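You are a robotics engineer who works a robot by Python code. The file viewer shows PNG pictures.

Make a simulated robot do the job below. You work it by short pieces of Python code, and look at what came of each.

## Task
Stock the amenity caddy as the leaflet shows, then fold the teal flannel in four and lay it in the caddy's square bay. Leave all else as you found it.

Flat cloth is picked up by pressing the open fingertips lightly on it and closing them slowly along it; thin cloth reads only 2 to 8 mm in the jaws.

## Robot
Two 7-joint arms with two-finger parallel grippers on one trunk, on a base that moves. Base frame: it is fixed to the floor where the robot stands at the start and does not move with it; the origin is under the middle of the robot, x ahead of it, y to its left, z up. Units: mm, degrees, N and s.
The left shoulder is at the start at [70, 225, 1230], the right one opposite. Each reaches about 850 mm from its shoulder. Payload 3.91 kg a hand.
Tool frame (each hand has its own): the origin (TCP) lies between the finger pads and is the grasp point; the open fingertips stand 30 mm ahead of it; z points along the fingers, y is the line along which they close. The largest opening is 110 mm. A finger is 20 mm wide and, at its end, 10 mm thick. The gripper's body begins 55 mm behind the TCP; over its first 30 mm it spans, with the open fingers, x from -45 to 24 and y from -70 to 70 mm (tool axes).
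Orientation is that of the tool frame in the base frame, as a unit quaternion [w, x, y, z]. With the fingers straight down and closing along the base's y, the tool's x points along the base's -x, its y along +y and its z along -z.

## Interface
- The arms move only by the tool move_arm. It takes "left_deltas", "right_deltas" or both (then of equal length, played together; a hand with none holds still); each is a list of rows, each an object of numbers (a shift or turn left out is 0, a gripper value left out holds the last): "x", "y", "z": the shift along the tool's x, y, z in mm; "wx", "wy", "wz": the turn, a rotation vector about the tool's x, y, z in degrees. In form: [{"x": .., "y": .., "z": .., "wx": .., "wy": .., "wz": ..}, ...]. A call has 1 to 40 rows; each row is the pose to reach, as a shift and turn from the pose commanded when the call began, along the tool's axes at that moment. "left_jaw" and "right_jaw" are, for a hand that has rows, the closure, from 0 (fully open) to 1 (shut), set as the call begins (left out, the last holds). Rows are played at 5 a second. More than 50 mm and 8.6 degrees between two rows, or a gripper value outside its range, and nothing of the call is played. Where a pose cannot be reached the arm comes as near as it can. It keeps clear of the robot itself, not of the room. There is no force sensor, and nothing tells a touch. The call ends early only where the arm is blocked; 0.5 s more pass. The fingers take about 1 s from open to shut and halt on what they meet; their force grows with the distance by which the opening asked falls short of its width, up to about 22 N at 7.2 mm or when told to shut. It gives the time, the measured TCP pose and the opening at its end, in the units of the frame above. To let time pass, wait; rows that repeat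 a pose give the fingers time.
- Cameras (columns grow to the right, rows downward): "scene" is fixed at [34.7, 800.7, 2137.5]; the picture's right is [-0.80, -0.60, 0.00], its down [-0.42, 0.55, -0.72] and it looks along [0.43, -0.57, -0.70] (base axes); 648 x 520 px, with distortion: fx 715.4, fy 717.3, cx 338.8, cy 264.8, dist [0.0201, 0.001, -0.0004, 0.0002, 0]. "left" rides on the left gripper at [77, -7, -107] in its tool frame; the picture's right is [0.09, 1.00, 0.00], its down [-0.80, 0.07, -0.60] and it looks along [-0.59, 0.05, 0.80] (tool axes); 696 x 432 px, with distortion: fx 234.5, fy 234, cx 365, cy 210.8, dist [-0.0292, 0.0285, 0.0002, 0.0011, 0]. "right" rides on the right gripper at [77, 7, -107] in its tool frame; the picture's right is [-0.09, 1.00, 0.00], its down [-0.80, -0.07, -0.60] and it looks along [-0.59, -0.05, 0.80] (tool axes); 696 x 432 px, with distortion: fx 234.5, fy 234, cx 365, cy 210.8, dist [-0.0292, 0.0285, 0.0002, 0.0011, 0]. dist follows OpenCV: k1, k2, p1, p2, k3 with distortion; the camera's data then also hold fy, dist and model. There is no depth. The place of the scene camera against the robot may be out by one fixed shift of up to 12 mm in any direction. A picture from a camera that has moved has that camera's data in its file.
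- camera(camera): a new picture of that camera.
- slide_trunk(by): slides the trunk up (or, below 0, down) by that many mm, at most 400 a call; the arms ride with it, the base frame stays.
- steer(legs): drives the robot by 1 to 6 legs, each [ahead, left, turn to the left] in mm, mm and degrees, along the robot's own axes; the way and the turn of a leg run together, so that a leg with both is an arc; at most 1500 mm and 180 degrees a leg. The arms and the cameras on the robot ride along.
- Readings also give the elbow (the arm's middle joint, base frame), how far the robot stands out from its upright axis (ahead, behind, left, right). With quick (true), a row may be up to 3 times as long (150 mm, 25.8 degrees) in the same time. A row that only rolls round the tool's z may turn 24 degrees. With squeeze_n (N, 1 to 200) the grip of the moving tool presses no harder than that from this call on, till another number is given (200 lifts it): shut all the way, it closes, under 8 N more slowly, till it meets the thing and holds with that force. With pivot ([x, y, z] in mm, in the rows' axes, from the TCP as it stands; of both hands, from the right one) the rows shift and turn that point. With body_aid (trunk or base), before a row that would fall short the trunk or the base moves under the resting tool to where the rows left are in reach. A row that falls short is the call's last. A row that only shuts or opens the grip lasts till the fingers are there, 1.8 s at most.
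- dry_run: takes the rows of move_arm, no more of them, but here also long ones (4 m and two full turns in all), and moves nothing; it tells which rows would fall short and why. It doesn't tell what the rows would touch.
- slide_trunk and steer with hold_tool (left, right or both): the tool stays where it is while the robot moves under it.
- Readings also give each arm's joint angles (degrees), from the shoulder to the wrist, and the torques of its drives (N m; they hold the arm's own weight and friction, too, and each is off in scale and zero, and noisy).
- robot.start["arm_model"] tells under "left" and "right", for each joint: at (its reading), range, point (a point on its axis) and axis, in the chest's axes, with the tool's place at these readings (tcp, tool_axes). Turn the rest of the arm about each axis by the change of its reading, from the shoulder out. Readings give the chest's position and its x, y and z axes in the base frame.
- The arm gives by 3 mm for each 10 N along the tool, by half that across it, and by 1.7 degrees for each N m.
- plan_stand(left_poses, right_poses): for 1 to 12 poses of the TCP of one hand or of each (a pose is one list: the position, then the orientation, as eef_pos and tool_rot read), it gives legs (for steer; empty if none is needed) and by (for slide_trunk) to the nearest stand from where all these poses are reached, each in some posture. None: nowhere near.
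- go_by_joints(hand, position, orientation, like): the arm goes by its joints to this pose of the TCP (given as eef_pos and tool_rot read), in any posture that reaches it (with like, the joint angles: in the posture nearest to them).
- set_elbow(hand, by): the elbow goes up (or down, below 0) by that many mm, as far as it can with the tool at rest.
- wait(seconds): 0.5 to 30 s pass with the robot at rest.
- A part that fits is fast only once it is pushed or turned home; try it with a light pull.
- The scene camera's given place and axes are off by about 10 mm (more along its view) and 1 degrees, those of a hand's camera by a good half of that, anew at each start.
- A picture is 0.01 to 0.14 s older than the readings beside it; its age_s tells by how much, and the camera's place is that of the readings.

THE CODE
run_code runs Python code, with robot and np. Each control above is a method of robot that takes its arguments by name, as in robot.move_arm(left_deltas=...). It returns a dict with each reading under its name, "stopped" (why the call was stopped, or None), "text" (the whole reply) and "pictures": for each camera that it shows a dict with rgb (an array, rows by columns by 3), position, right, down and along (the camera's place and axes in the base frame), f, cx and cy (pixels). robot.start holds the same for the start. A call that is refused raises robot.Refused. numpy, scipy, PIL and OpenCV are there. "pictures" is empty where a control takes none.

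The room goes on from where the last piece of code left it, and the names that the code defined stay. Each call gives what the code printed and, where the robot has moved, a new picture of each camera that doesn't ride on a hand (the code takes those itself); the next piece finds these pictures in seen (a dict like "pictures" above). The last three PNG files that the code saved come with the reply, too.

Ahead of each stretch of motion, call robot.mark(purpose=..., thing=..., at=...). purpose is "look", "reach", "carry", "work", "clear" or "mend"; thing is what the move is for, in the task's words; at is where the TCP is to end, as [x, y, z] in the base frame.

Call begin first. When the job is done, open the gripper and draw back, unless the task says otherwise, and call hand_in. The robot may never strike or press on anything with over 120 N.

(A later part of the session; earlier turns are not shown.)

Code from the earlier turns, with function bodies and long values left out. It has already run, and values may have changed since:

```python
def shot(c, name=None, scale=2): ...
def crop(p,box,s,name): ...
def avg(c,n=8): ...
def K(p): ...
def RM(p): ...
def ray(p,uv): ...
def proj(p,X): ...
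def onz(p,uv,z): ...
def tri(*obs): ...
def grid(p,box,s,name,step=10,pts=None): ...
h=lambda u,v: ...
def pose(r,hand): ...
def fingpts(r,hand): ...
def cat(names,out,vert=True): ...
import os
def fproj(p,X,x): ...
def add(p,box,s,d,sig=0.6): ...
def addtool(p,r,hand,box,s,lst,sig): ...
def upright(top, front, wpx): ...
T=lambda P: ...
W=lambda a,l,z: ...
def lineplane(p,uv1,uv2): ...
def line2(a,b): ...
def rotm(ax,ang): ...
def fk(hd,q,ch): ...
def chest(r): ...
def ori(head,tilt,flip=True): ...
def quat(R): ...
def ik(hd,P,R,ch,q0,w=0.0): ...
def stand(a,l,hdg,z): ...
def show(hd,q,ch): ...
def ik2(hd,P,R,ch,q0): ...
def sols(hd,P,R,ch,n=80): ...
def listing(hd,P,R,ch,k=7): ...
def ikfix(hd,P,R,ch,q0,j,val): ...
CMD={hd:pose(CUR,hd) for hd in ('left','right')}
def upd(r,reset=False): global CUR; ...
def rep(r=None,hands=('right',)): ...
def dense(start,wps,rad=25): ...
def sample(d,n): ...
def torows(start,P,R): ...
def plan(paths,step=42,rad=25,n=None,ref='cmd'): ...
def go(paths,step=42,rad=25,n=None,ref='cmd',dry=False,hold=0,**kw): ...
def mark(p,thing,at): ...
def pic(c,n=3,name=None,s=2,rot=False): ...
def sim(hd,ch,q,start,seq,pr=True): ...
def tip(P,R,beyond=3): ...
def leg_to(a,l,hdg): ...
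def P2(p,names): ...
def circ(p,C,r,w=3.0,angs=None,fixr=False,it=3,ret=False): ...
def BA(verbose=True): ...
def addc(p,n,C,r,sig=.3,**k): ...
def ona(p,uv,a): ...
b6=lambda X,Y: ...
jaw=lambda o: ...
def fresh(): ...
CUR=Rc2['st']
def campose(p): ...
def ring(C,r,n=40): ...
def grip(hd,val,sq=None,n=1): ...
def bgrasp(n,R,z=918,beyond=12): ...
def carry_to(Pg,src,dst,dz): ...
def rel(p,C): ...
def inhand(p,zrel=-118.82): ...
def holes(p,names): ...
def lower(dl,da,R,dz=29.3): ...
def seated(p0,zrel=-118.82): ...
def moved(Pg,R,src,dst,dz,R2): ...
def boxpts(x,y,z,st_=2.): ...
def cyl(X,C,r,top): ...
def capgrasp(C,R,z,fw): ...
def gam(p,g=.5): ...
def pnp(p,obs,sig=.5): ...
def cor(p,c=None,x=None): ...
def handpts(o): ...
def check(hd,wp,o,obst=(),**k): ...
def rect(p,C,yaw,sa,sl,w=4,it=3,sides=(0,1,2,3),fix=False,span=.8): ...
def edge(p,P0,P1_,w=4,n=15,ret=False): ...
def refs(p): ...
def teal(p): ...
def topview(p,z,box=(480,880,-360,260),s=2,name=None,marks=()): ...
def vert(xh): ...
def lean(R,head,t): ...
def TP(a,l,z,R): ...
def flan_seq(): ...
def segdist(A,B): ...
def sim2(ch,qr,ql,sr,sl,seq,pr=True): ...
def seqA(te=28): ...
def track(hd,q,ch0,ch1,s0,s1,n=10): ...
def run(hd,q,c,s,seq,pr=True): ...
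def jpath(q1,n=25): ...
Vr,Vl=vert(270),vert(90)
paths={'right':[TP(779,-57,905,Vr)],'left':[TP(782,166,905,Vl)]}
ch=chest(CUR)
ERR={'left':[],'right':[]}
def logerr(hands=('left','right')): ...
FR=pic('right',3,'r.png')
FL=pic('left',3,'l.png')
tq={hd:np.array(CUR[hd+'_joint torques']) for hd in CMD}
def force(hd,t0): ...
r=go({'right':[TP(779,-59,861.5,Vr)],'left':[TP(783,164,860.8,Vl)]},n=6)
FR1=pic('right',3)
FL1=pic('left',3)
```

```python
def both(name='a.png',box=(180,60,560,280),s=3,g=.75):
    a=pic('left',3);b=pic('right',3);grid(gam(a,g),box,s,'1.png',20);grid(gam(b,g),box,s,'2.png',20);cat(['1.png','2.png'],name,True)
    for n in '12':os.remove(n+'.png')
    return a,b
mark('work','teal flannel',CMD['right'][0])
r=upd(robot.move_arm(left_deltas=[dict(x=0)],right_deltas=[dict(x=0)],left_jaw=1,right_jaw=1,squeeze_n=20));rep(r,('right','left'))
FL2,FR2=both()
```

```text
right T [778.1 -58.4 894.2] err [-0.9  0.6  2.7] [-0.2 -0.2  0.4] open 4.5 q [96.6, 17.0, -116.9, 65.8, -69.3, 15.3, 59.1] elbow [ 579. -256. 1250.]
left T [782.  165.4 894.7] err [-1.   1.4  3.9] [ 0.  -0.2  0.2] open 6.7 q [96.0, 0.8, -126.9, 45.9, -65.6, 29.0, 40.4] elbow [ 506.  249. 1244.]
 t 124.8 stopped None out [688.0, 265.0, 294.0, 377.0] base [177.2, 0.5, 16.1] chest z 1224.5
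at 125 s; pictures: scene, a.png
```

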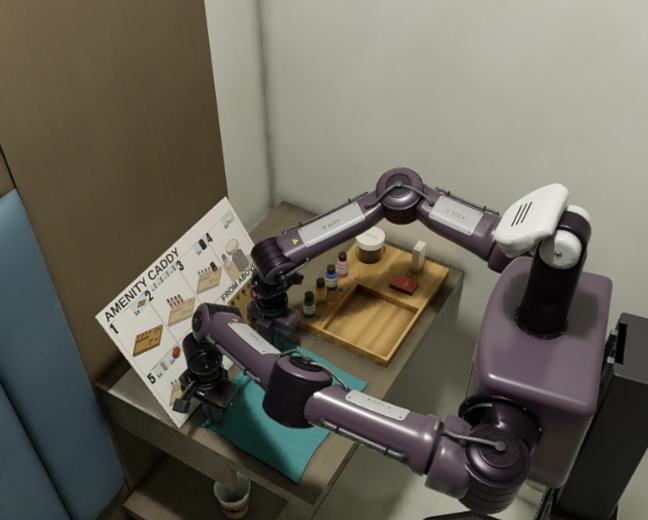

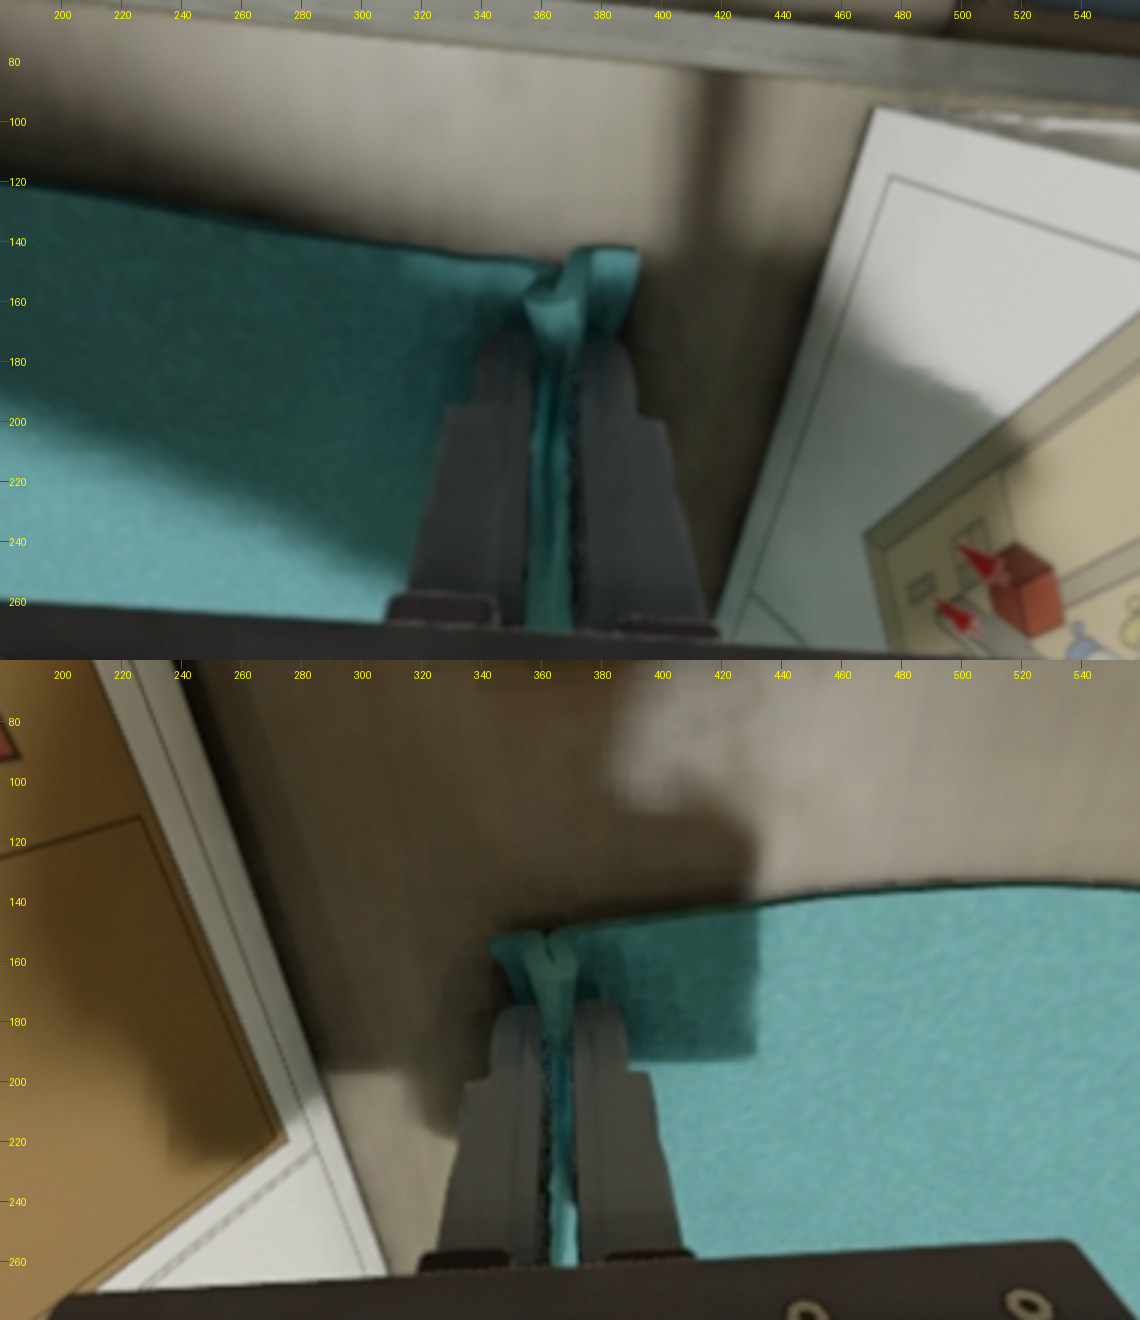

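```python
S=pic('scene',4);topview(S,864.5,(490,860,-140,240),2,'b.png')
def arcs(lst,lr=-59,ll=164): 
    return {'right':[TP(a,lr,z,lean(Vr,180,t)) for a,z,t in lst],'left':[TP(a+3,ll,z-.7,lean(Vl,180,t)) for a,z,t in lst]}
paths=arcs([(772,885,2),(742,925,8),(695,946,16),(650,930,24),(620,900,28)])
d=go(paths,dry=True,n=16,rad=14)
for hd in paths: sim(hd,chest(CUR),np.array(CUR[hd+'_joint angles']),CMD[hd],[('h',*w) for w in arcs([(695,946,16),(612,885,28),(560,885,30),(535,900,30),(535,950,26)])[hd]])
```

```text
16 rows: every row is in reach
h        e 0 minl -330 q [ 108.   31. -110.  107.  -73.   -5.   84.] marg 11 elbow [ 556. -330. 1299.] w5 [ 620.  -60. 1231.] w6 [ 634.  -59. 1157.]
h        e 0 minl -331 q [ 101.   26. -117.  125.  -74.  -31.  109.] marg 10 elbow [ 571. -300. 1271.] w5 [ 511.  -47. 1153.] w6 [ 509.  -59. 1079.]
h        e 0 minl -299 q [ 100.   17. -118.  133.  -83.  -34.  127.] marg 1 elbow [ 578. -257. 1268.] w5 [ 448.  -34. 1146.] w6 [ 450.  -59. 1076.]
h        e 0 minl -256 q [ 106.   11. -118.  138.  -83.  -29.  137.] marg 1 elbow [ 573. -225. 1298.] w5 [ 413.  -32. 1160.] w6 [ 425.  -59. 1091.]
h        e 0 minl -269 q [ 113.   19. -109.  141.  -83.  -15.  130.] marg 1 elbow [ 560. -269. 1331.] w5 [ 420.  -46. 1219.] w6 [ 439.  -59. 1148.]
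h        e 0 minl 0 q [ 110.   28. -115.   99.  -64.    1.   61.] marg 20 elbow [ 444.  377. 1310.] w5 [ 616.  163. 1229.] w6 [ 637.  164. 1157.]
h        e 0 minl 0 q [ 105.   37. -122.  123.  -55.  -29.   70.] marg 21 elbow [ 421.  417. 1278.] w5 [ 511.  176. 1153.] w6 [ 512.  164. 1079.]
h        e 0 minl 0 q [ 105.   39. -125.  134.  -57.  -38.   77.] marg 10 elbow [ 413.  426. 1276.] w5 [ 462.  174. 1149.] w6 [ 453.  164. 1075.]
h        e 0 minl 0 q [ 107.   40. -124.  139.  -62.  -38.   83.] marg 5 elbow [ 409.  427. 1285.] w5 [ 438.  170. 1164.] w6 [ 428.  164. 1090.]
h        e 0 minl 0 q [ 116.   42. -117.  141.  -68.  -21.   86.] marg 3 elbow [ 391.  431. 1318.] w5 [ 435.  166. 1222.] w6 [ 442.  164. 1147.]
at 125 s; pictures: scene, b.png
```

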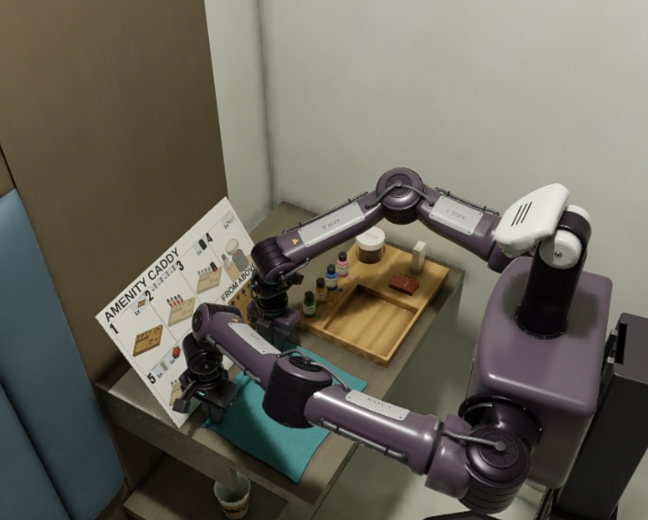

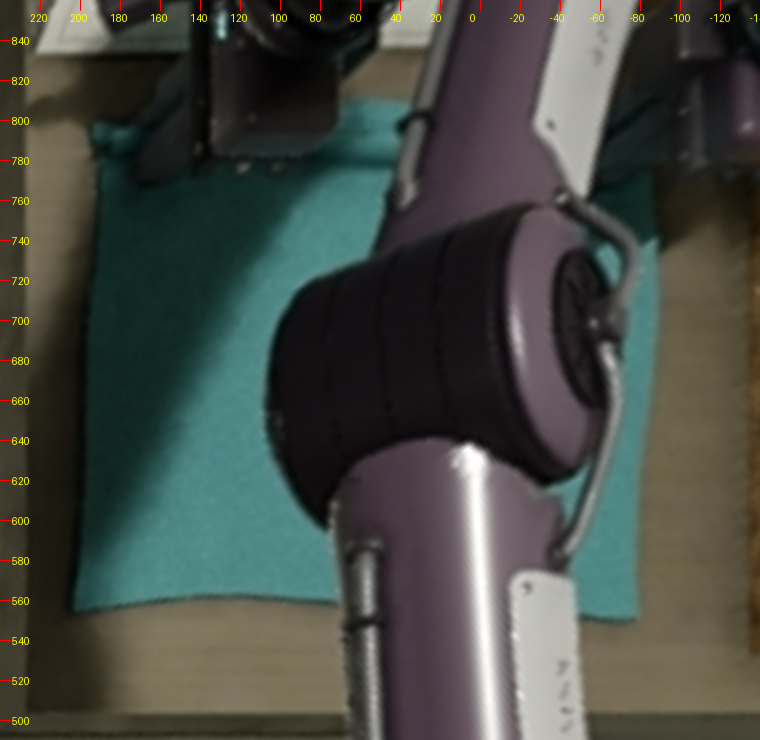

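```python
def arcs(lst,lr=-59,ll=164): 
    sh=lambda a:8*np.clip((779-a)/165,0,1)
    return {'right':[TP(a,lr+sh(a),z,lean(Vr,180,t)) for a,z,t in lst],'left':[TP(a+3.5,ll+sh(a),z-.7,lean(Vl,180,t)) for a,z,t in lst]}
paths=arcs([(772,885,2),(742,925,8),(695,946,16),(650,930,24),(624,900,28)])
mark('work','teal flannel',paths['right'][-1][0])
r=go(paths,n=18,rad=14)
FL3,FR3=both(box=(100,40,640,290),s=2)
S=pic('scene',4);grid(S,(170,300,420,510),5,'b.png',20)
```

```text
right T [610.9 -51.9 925.9] err [ 0.9 -0.4 -0.6] [-0.2 -0.1  0.3] open 4.4 q [106.3, 23.9, -118.7, 125.2, -72.6, -26.9, 108.8] elbow [ 567. -294. 1300.]
left T [613.2 171.6 927.2] err [-0.2  0.1  1.4] [ 0.   0.2 -0. ] open 4.6 q [107.2, 39.0, -121.6, 123.4, -55.9, -26.2, 69.1] elbow [ 414.  421. 1287.]
 t 129.6 stopped None out [490.0, 265.0, 477.0, 403.0] base [177.2, 0.5, 16.1] chest z 1226.0
at 130 s; pictures: scene, a.png, b.png
```

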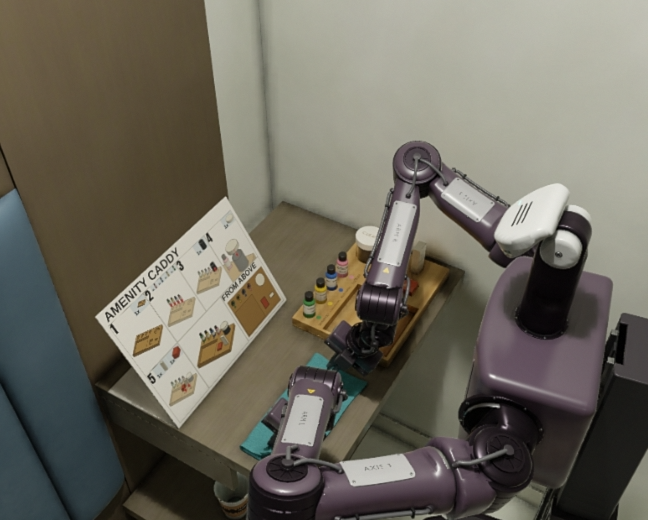

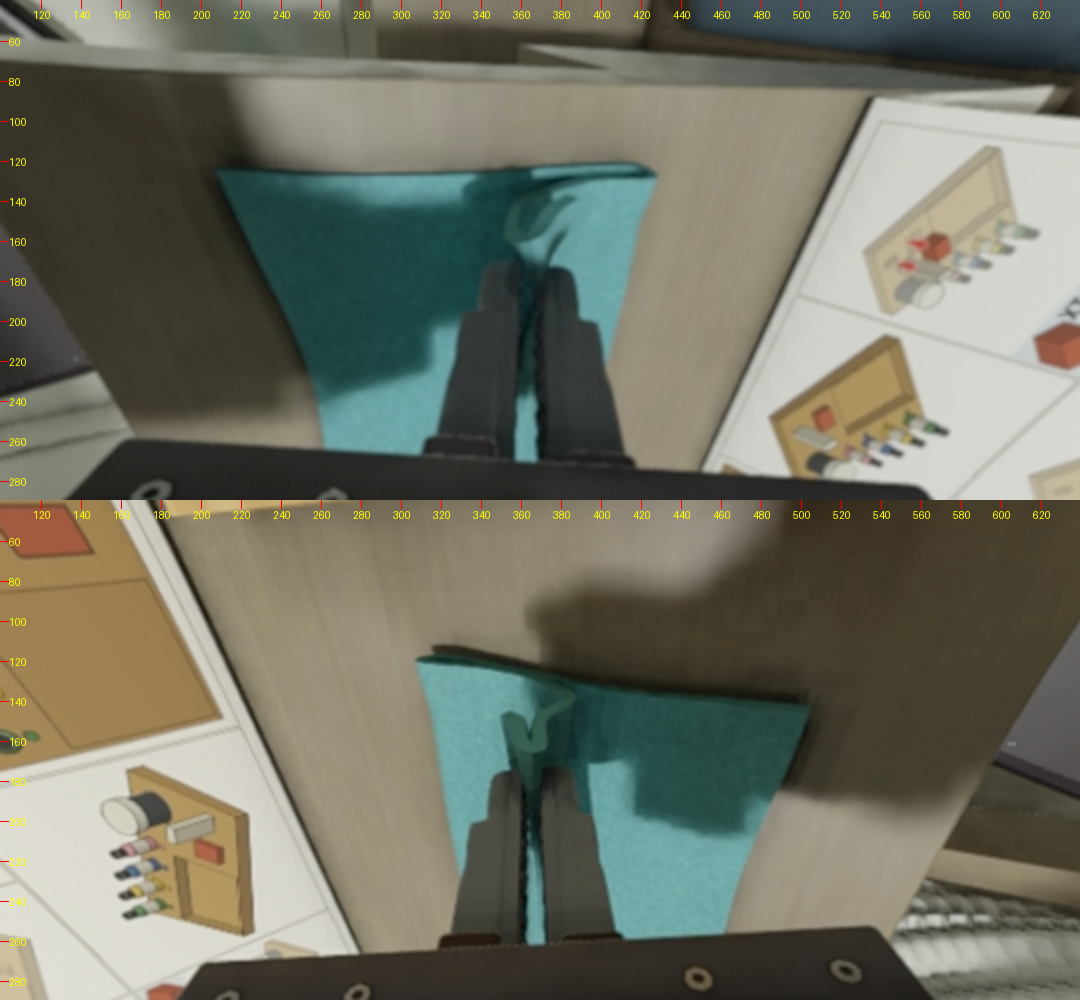

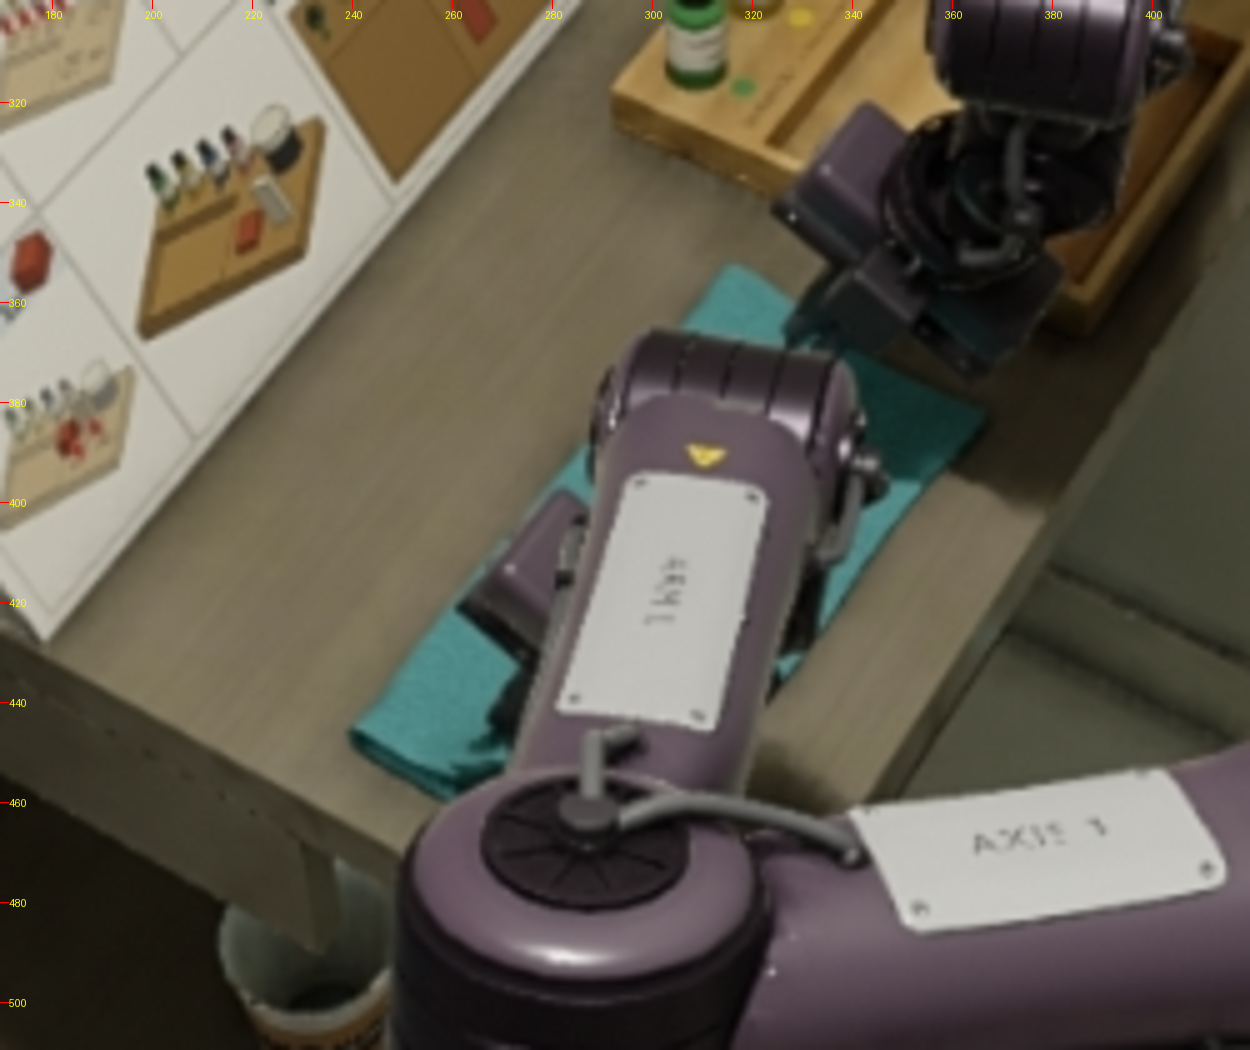

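```python
def tv2(pl,pr,z,name='a.png',bl=(520,740,110,230),br=(520,740,-120,0),s=4):
    topview(gam(pl,.75),z,bl,s,'1.png');topview(gam(pr,.75),z,br,s,'2.png');cat(['1.png','2.png'],name,False)
    for n in '12':os.remove(n+'.png')
tv2(FL3,FR3,866)
grid(gam(FL3),(320,105,450,195),7,'1.png',10);grid(gam(FR3),(290,105,420,195),7,'2.png',10);cat(['1.png','2.png'],'b.png',False)
for n in '12':os.remove(n+'.png')
print(T(onz(cor(S),(170+736/5-.5,300+263/5-.5),870)),T(onz(cor(S),(170+349/5-.5,300+737/5-.5),870)),T(onz(cor(S),(170+988/5-.5,300+410/5-.5),864.5)))
```

```text
[688.6  -90.37 870.  ] [696.11 197.77 870.  ] [552.36 -79.81 864.5 ]
at 130 s; pictures: a.png, b.png
```

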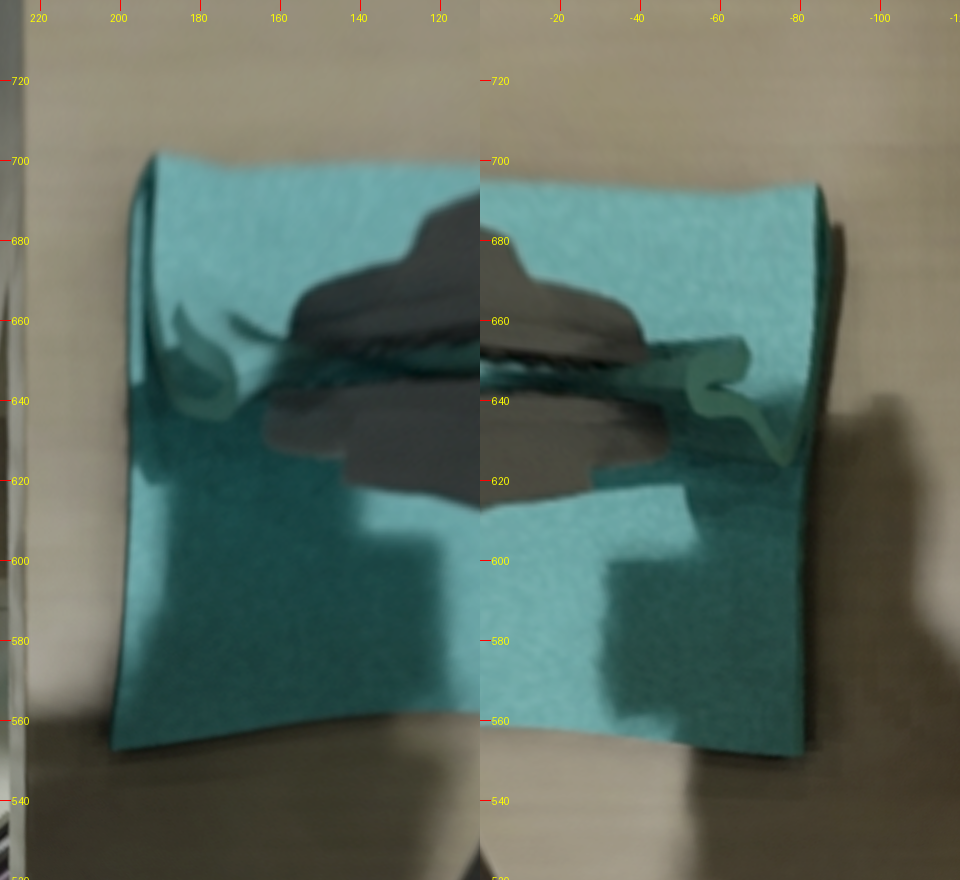

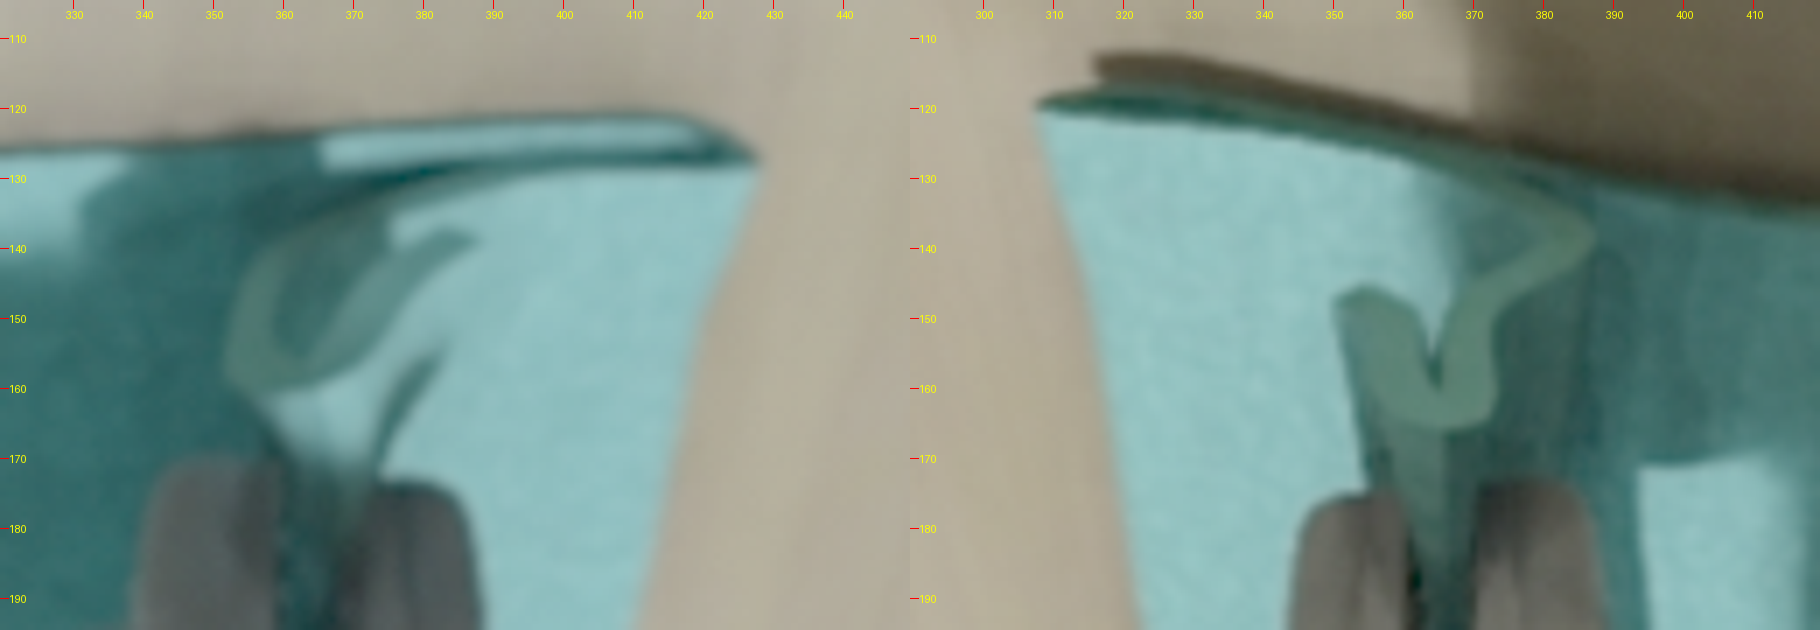

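```python
def pair(lst,lr=-52,ll=172.5,dl=7):
    return {'right':[TP(a,lr,z,lean(Vr,180,t)) for a,z,t in lst],'left':[TP(a+dl,ll,z-1,lean(Vl,180,t)) for a,z,t in lst]}
paths=pair([(611,877,10)])
d=go(paths,dry=True,n=6)
if 'every row' in d['text']:
    r=go(paths,n=6)
    mark('clear','teal flannel',TP(535,-52,900,Vr)[0])
    r=upd(robot.move_arm(left_deltas=[dict(x=0)],right_deltas=[dict(x=0)],left_jaw=jaw(24),right_jaw=jaw(24)));rep(r,('right','left'))
    FL4,FR4=both(box=(240,90,500,270),s=4)
    S=pic('scene',4);grid(S,(220,330,390,480),6,'b.png',20)
```

```text
6 rows: every row is in reach
right T [607.1 -53.4 905.9] err [ 1.3 -1.4 -0.6] [ 0.1 -0.3  0.2] open 4.4 q [103.1, 29.2, -116.0, 116.9, -68.3, -8.9, 94.6] elbow [ 564. -318. 1277.]
left T [612.  173.6 906.5] err [-0.8  1.1  1. ] [-0.3 -0.  -0.2] open 4.6 q [104.7, 33.8, -119.0, 111.2, -62.0, -5.2, 65.6] elbow [ 436.  402. 1279.]
 t 131.3 stopped None out [510.0, 265.0, 452.0, 429.0] base [177.2, 0.5, 16.1] chest z 1226.0
right T [607.1 -53.6 906.1] err [ 1.3 -1.6 -0.4] [ 0.1 -0.3  0.2] open 24.6 q [103.1, 29.3, -115.9, 116.9, -68.3, -8.8, 94.5] elbow [ 564. -318. 1277.]
left T [611.4 174.7 907.8] err [-1.4  2.2  2.3] [-0.3 -0.  -0.2] open 23.8 q [104.7, 34.0, -119.0, 111.1, -62.0, -5.0, 65.3] elbow [ 430.  405. 1280.]
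 t 132.1 stopped None out [511.0, 265.0, 453.0, 429.0] base [177.2, 0.5, 16.1] chest z 1226.0
at 132 s; pictures: scene, a.png, b.png
```

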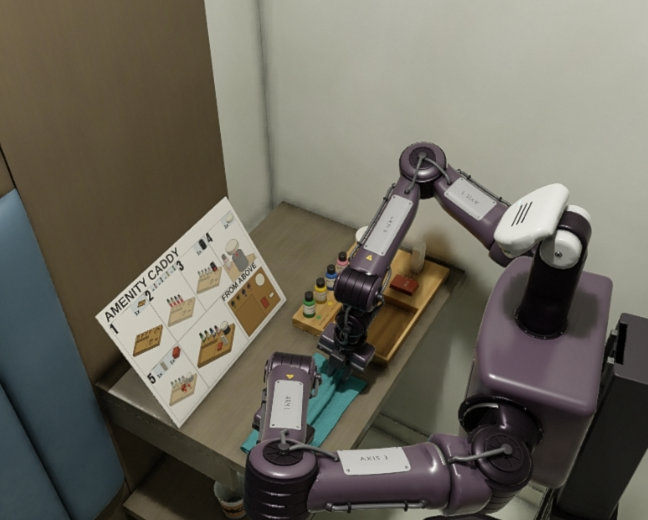

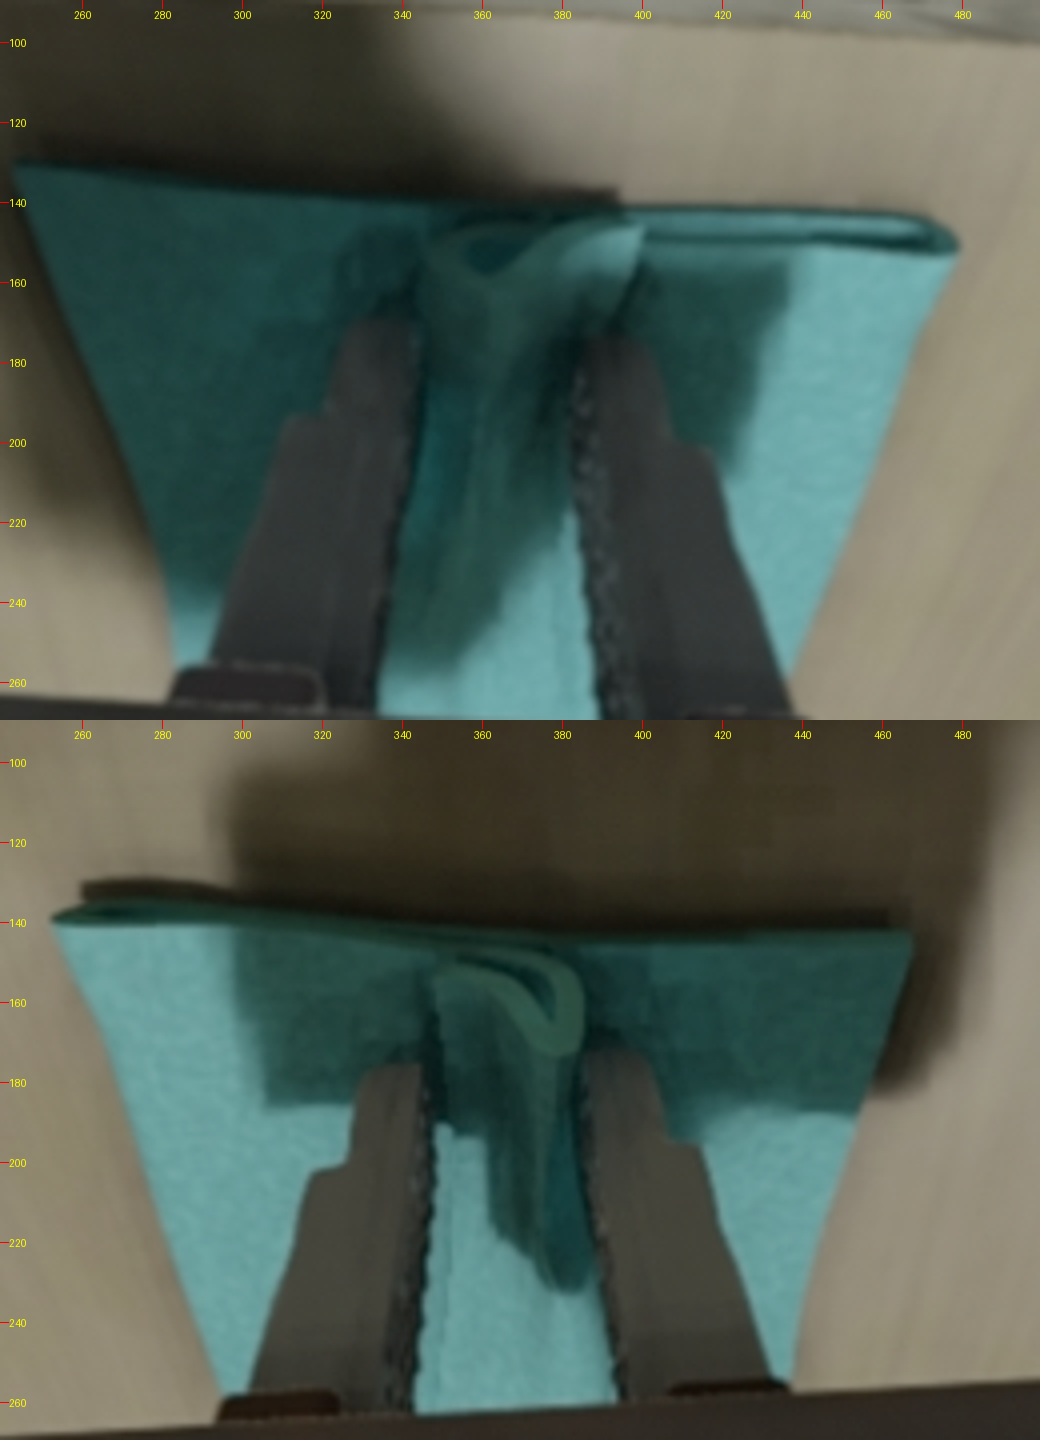

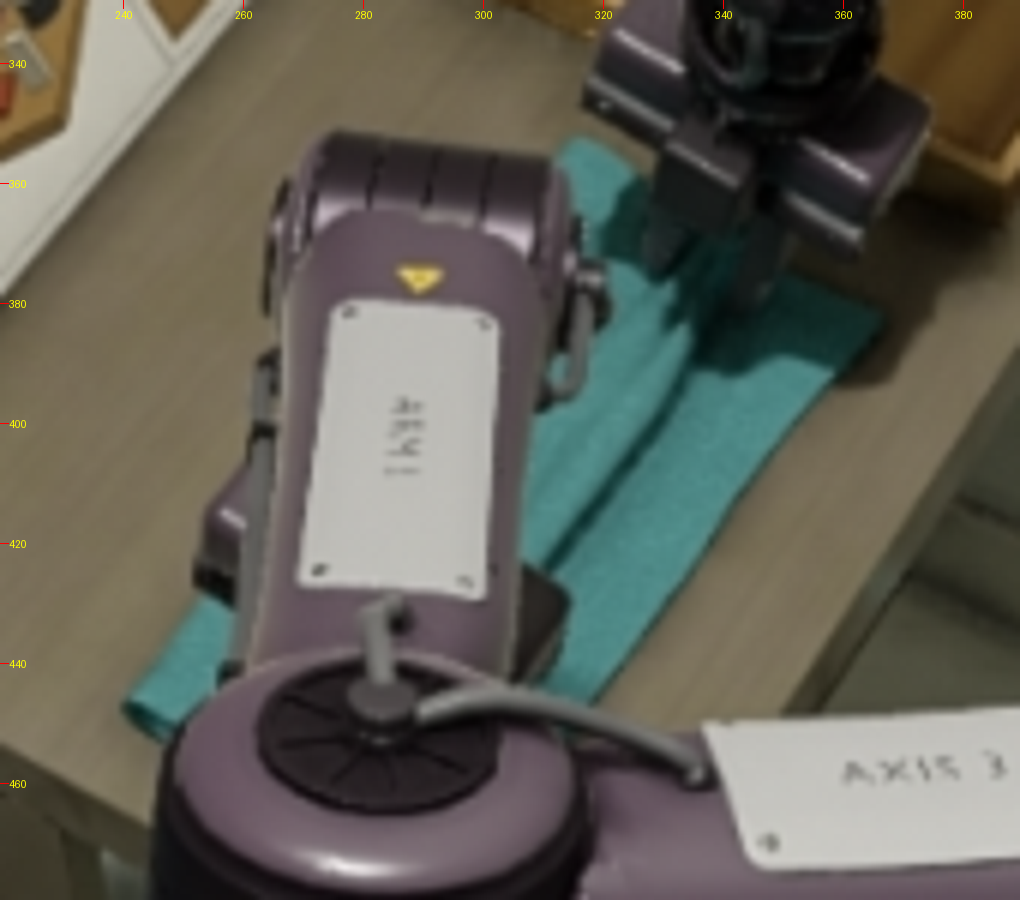

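```python
def pair(lst,lr=-52,ll=172.5,dl=7,dz=-1.7):
    return {'right':[TP(a,lr,z,lean(Vr,180,t)) for a,z,t in lst],'left':[TP(a+dl,ll,z+dz,lean(Vl,180,t)) for a,z,t in lst]}
mark('work','teal flannel',TP(530,-52,871,Vr)[0])
r=go(pair([(612,877,5),(612,871.3,0)],dl=9),n=6,rad=3,left_jaw=jaw(50),right_jaw=jaw(44))
FL5,FR5=both(box=(240,90,500,270),s=4)
```

```text
right T [612.8 -53.4 901.6] err [ 0.8 -1.4  0.3] [ 0.  -0.2  0.3] open 44.4 q [101.3, 29.4, -114.8, 109.1, -68.7, 2.8, 87.2] elbow [ 569. -320. 1272.]
left T [620.3 173.  900.4] err [-0.7  0.5  0.8] [-0.2 -0.2  0.2] open 49.6 q [103.0, 28.8, -118.2, 100.8, -66.2, 6.8, 61.4] elbow [ 449.  383. 1277.]
 t 133.5 stopped None out [529.0, 265.0, 429.0, 429.0] base [177.2, 0.5, 16.1] chest z 1227.3
at 134 s; pictures: scene, a.png
```

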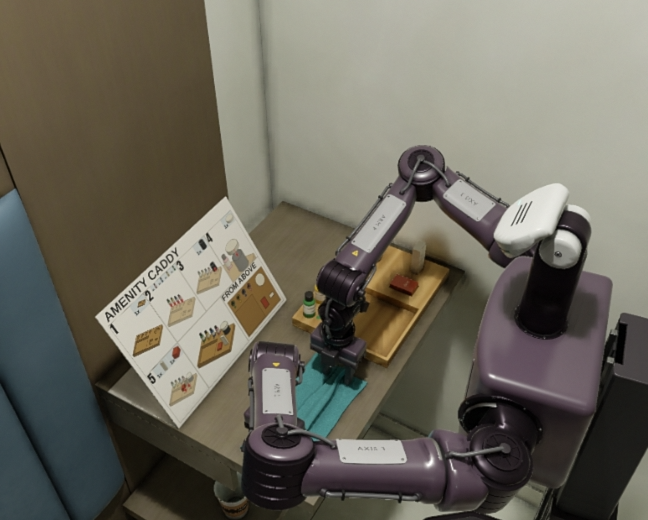

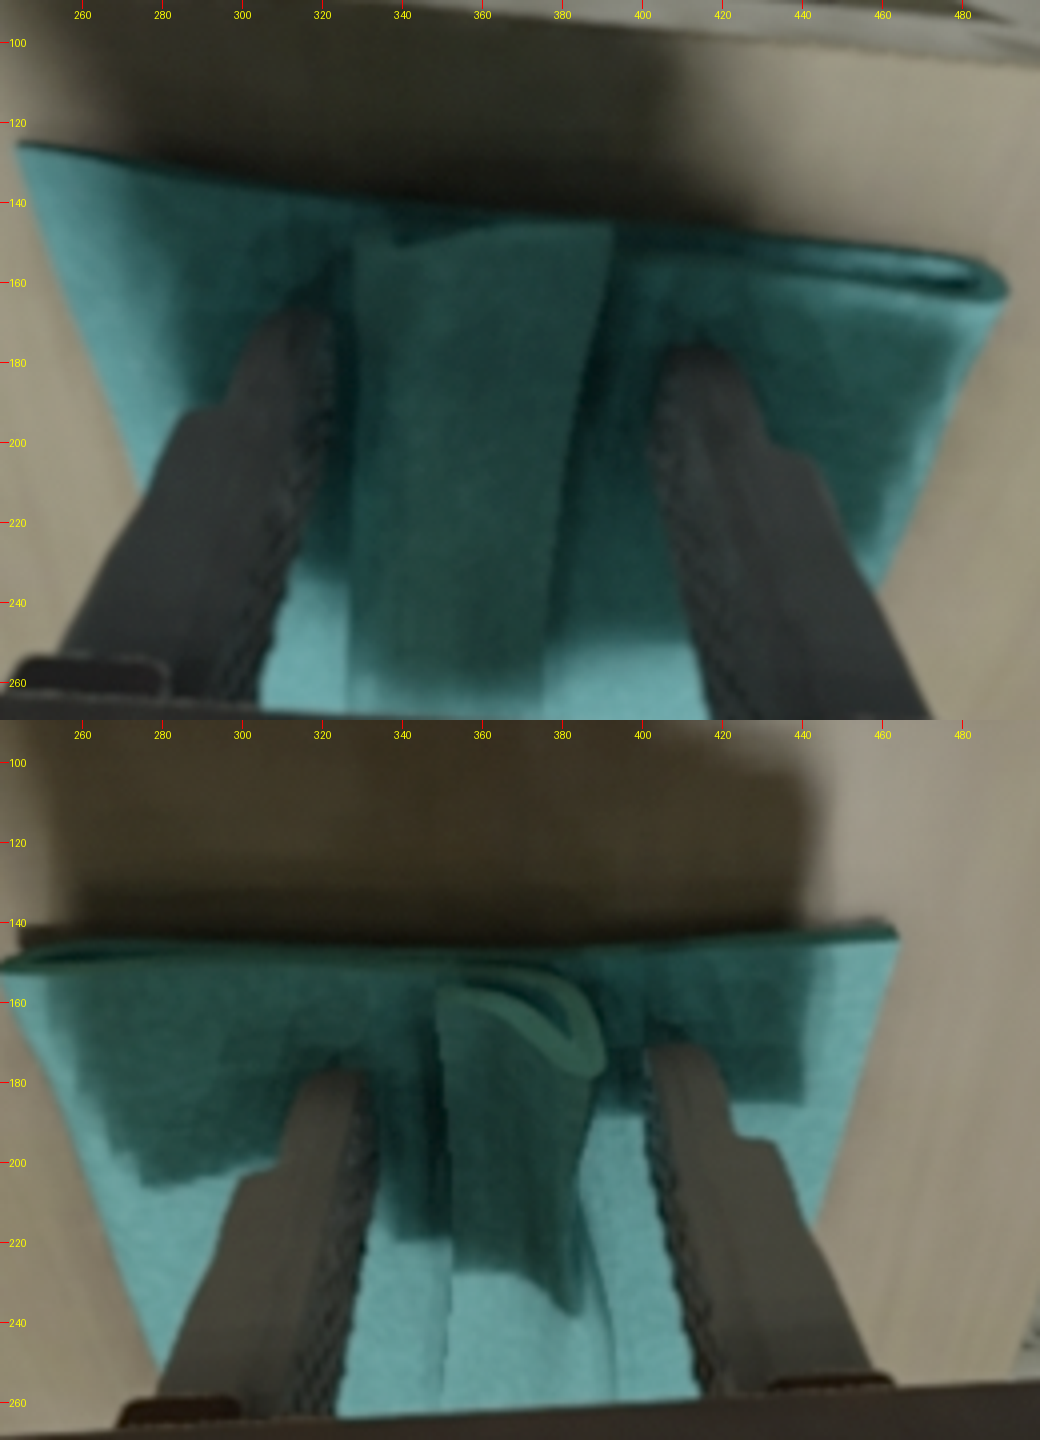

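```python
r=go(pair([(572,871.3,0)],dl=8),n=7)
FL6,FR6=both(box=(240,90,560,270),s=4)
tv2(FL6,FR6,867,'b.png')
```

```text
right T [572.3 -54.3 902.7] err [ 0.3 -2.3  1.4] [ 0.  -0.2  0.3] open 44.4 q [101.8, 29.7, -114.9, 116.8, -68.6, 0.4, 94.1] elbow [ 565. -319. 1271.]
left T [578.1 173.9 900.5] err [-1.9  1.4  0.9] [-0.1 -0.2  0.2] open 49.6 q [104.4, 32.7, -119.0, 110.5, -65.9, 3.8, 66.3] elbow [ 437.  398. 1281.]
 t 135.2 stopped None out [488.0, 265.0, 447.0, 431.0] base [177.2, 0.5, 16.1] chest z 1224.5
at 135 s; pictures: scene, a.png, b.png
```

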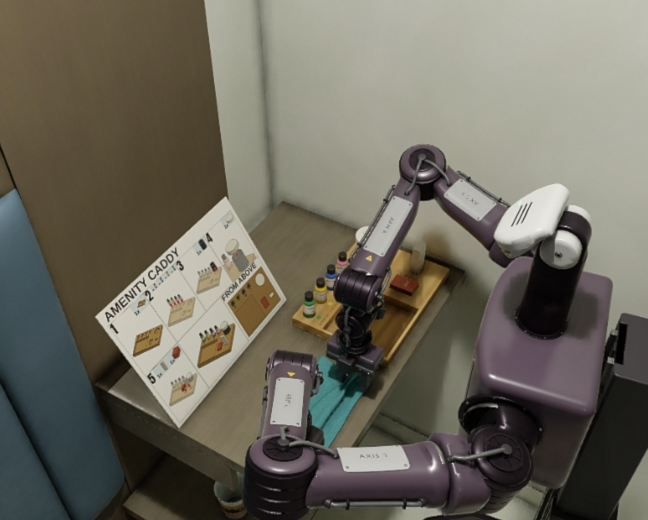

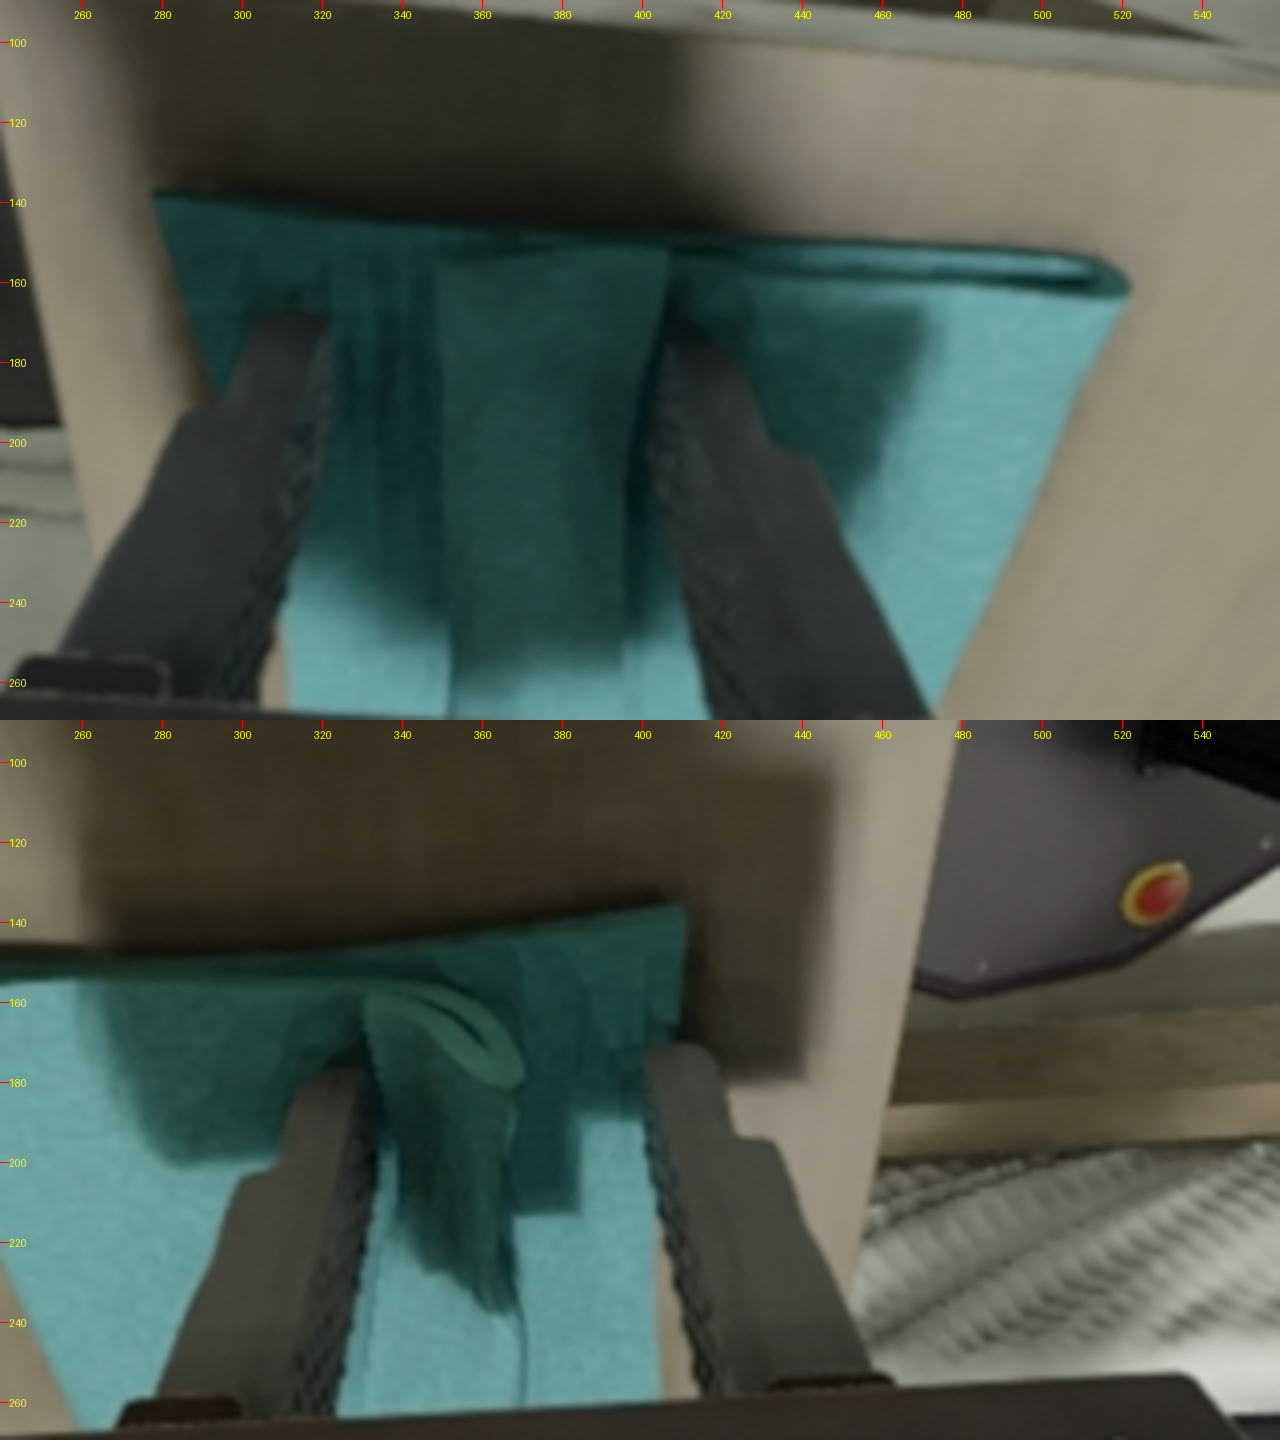

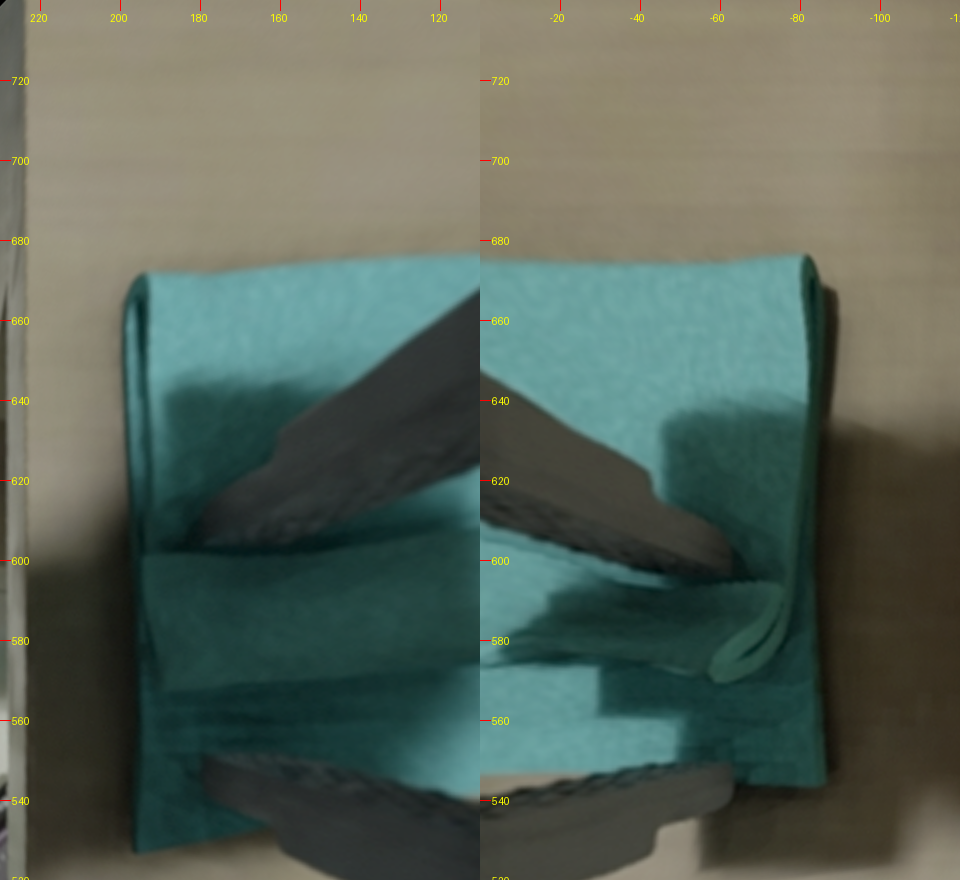

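```python
mark('mend','teal flannel',TP(552,-52,890,Vr)[0])
r=go(pair([(573,868.3,0)],dl=8),n=1)
r=go(pair([(570,870,0),(563,882,0),(554,890,0)],dl=8),n=8,rad=2)
FL7,FR7=both(box=(240,90,560,270),s=4)
```

```text
right T [573.  -53.6 898.5] err [-0.  -1.6  0.2] [ 0.  -0.2  0.3] open 44.4 q [101.4, 29.6, -115.1, 116.5, -68.3, 0.0, 93.9] elbow [ 569. -318. 1271.]
left T [578.8 173.  897.6] err [-2.2  0.5  1. ] [-0.1 -0.2  0.2] open 49.6 q [104.0, 32.5, -119.2, 110.1, -65.6, 3.5, 66.2] elbow [ 437.  401. 1279.]
 t 135.8 stopped None out [488.0, 265.0, 446.0, 430.0] base [177.2, 0.5, 16.1] chest z 1224.5
right T [553.1 -52.8 920.2] err [-0.9 -0.8  0.2] [ 0.  -0.2  0.3] open 44.4 q [103.5, 30.5, -112.6, 121.4, -70.8, 1.5, 98.1] elbow [ 565. -324. 1278.]
left T [561.4 173.6 919.3] err [-0.6  1.1  1. ] [-0.1 -0.2  0.2] open 49.6 q [106.5, 35.2, -117.4, 115.6, -68.1, 4.3, 68.8] elbow [ 427.  407. 1287.]
 t 137.9 stopped None out [470.0, 265.0, 458.0, 433.0] base [177.2, 0.5, 16.1] chest z 1224.5
at 138 s; pictures: scene, a.png
```

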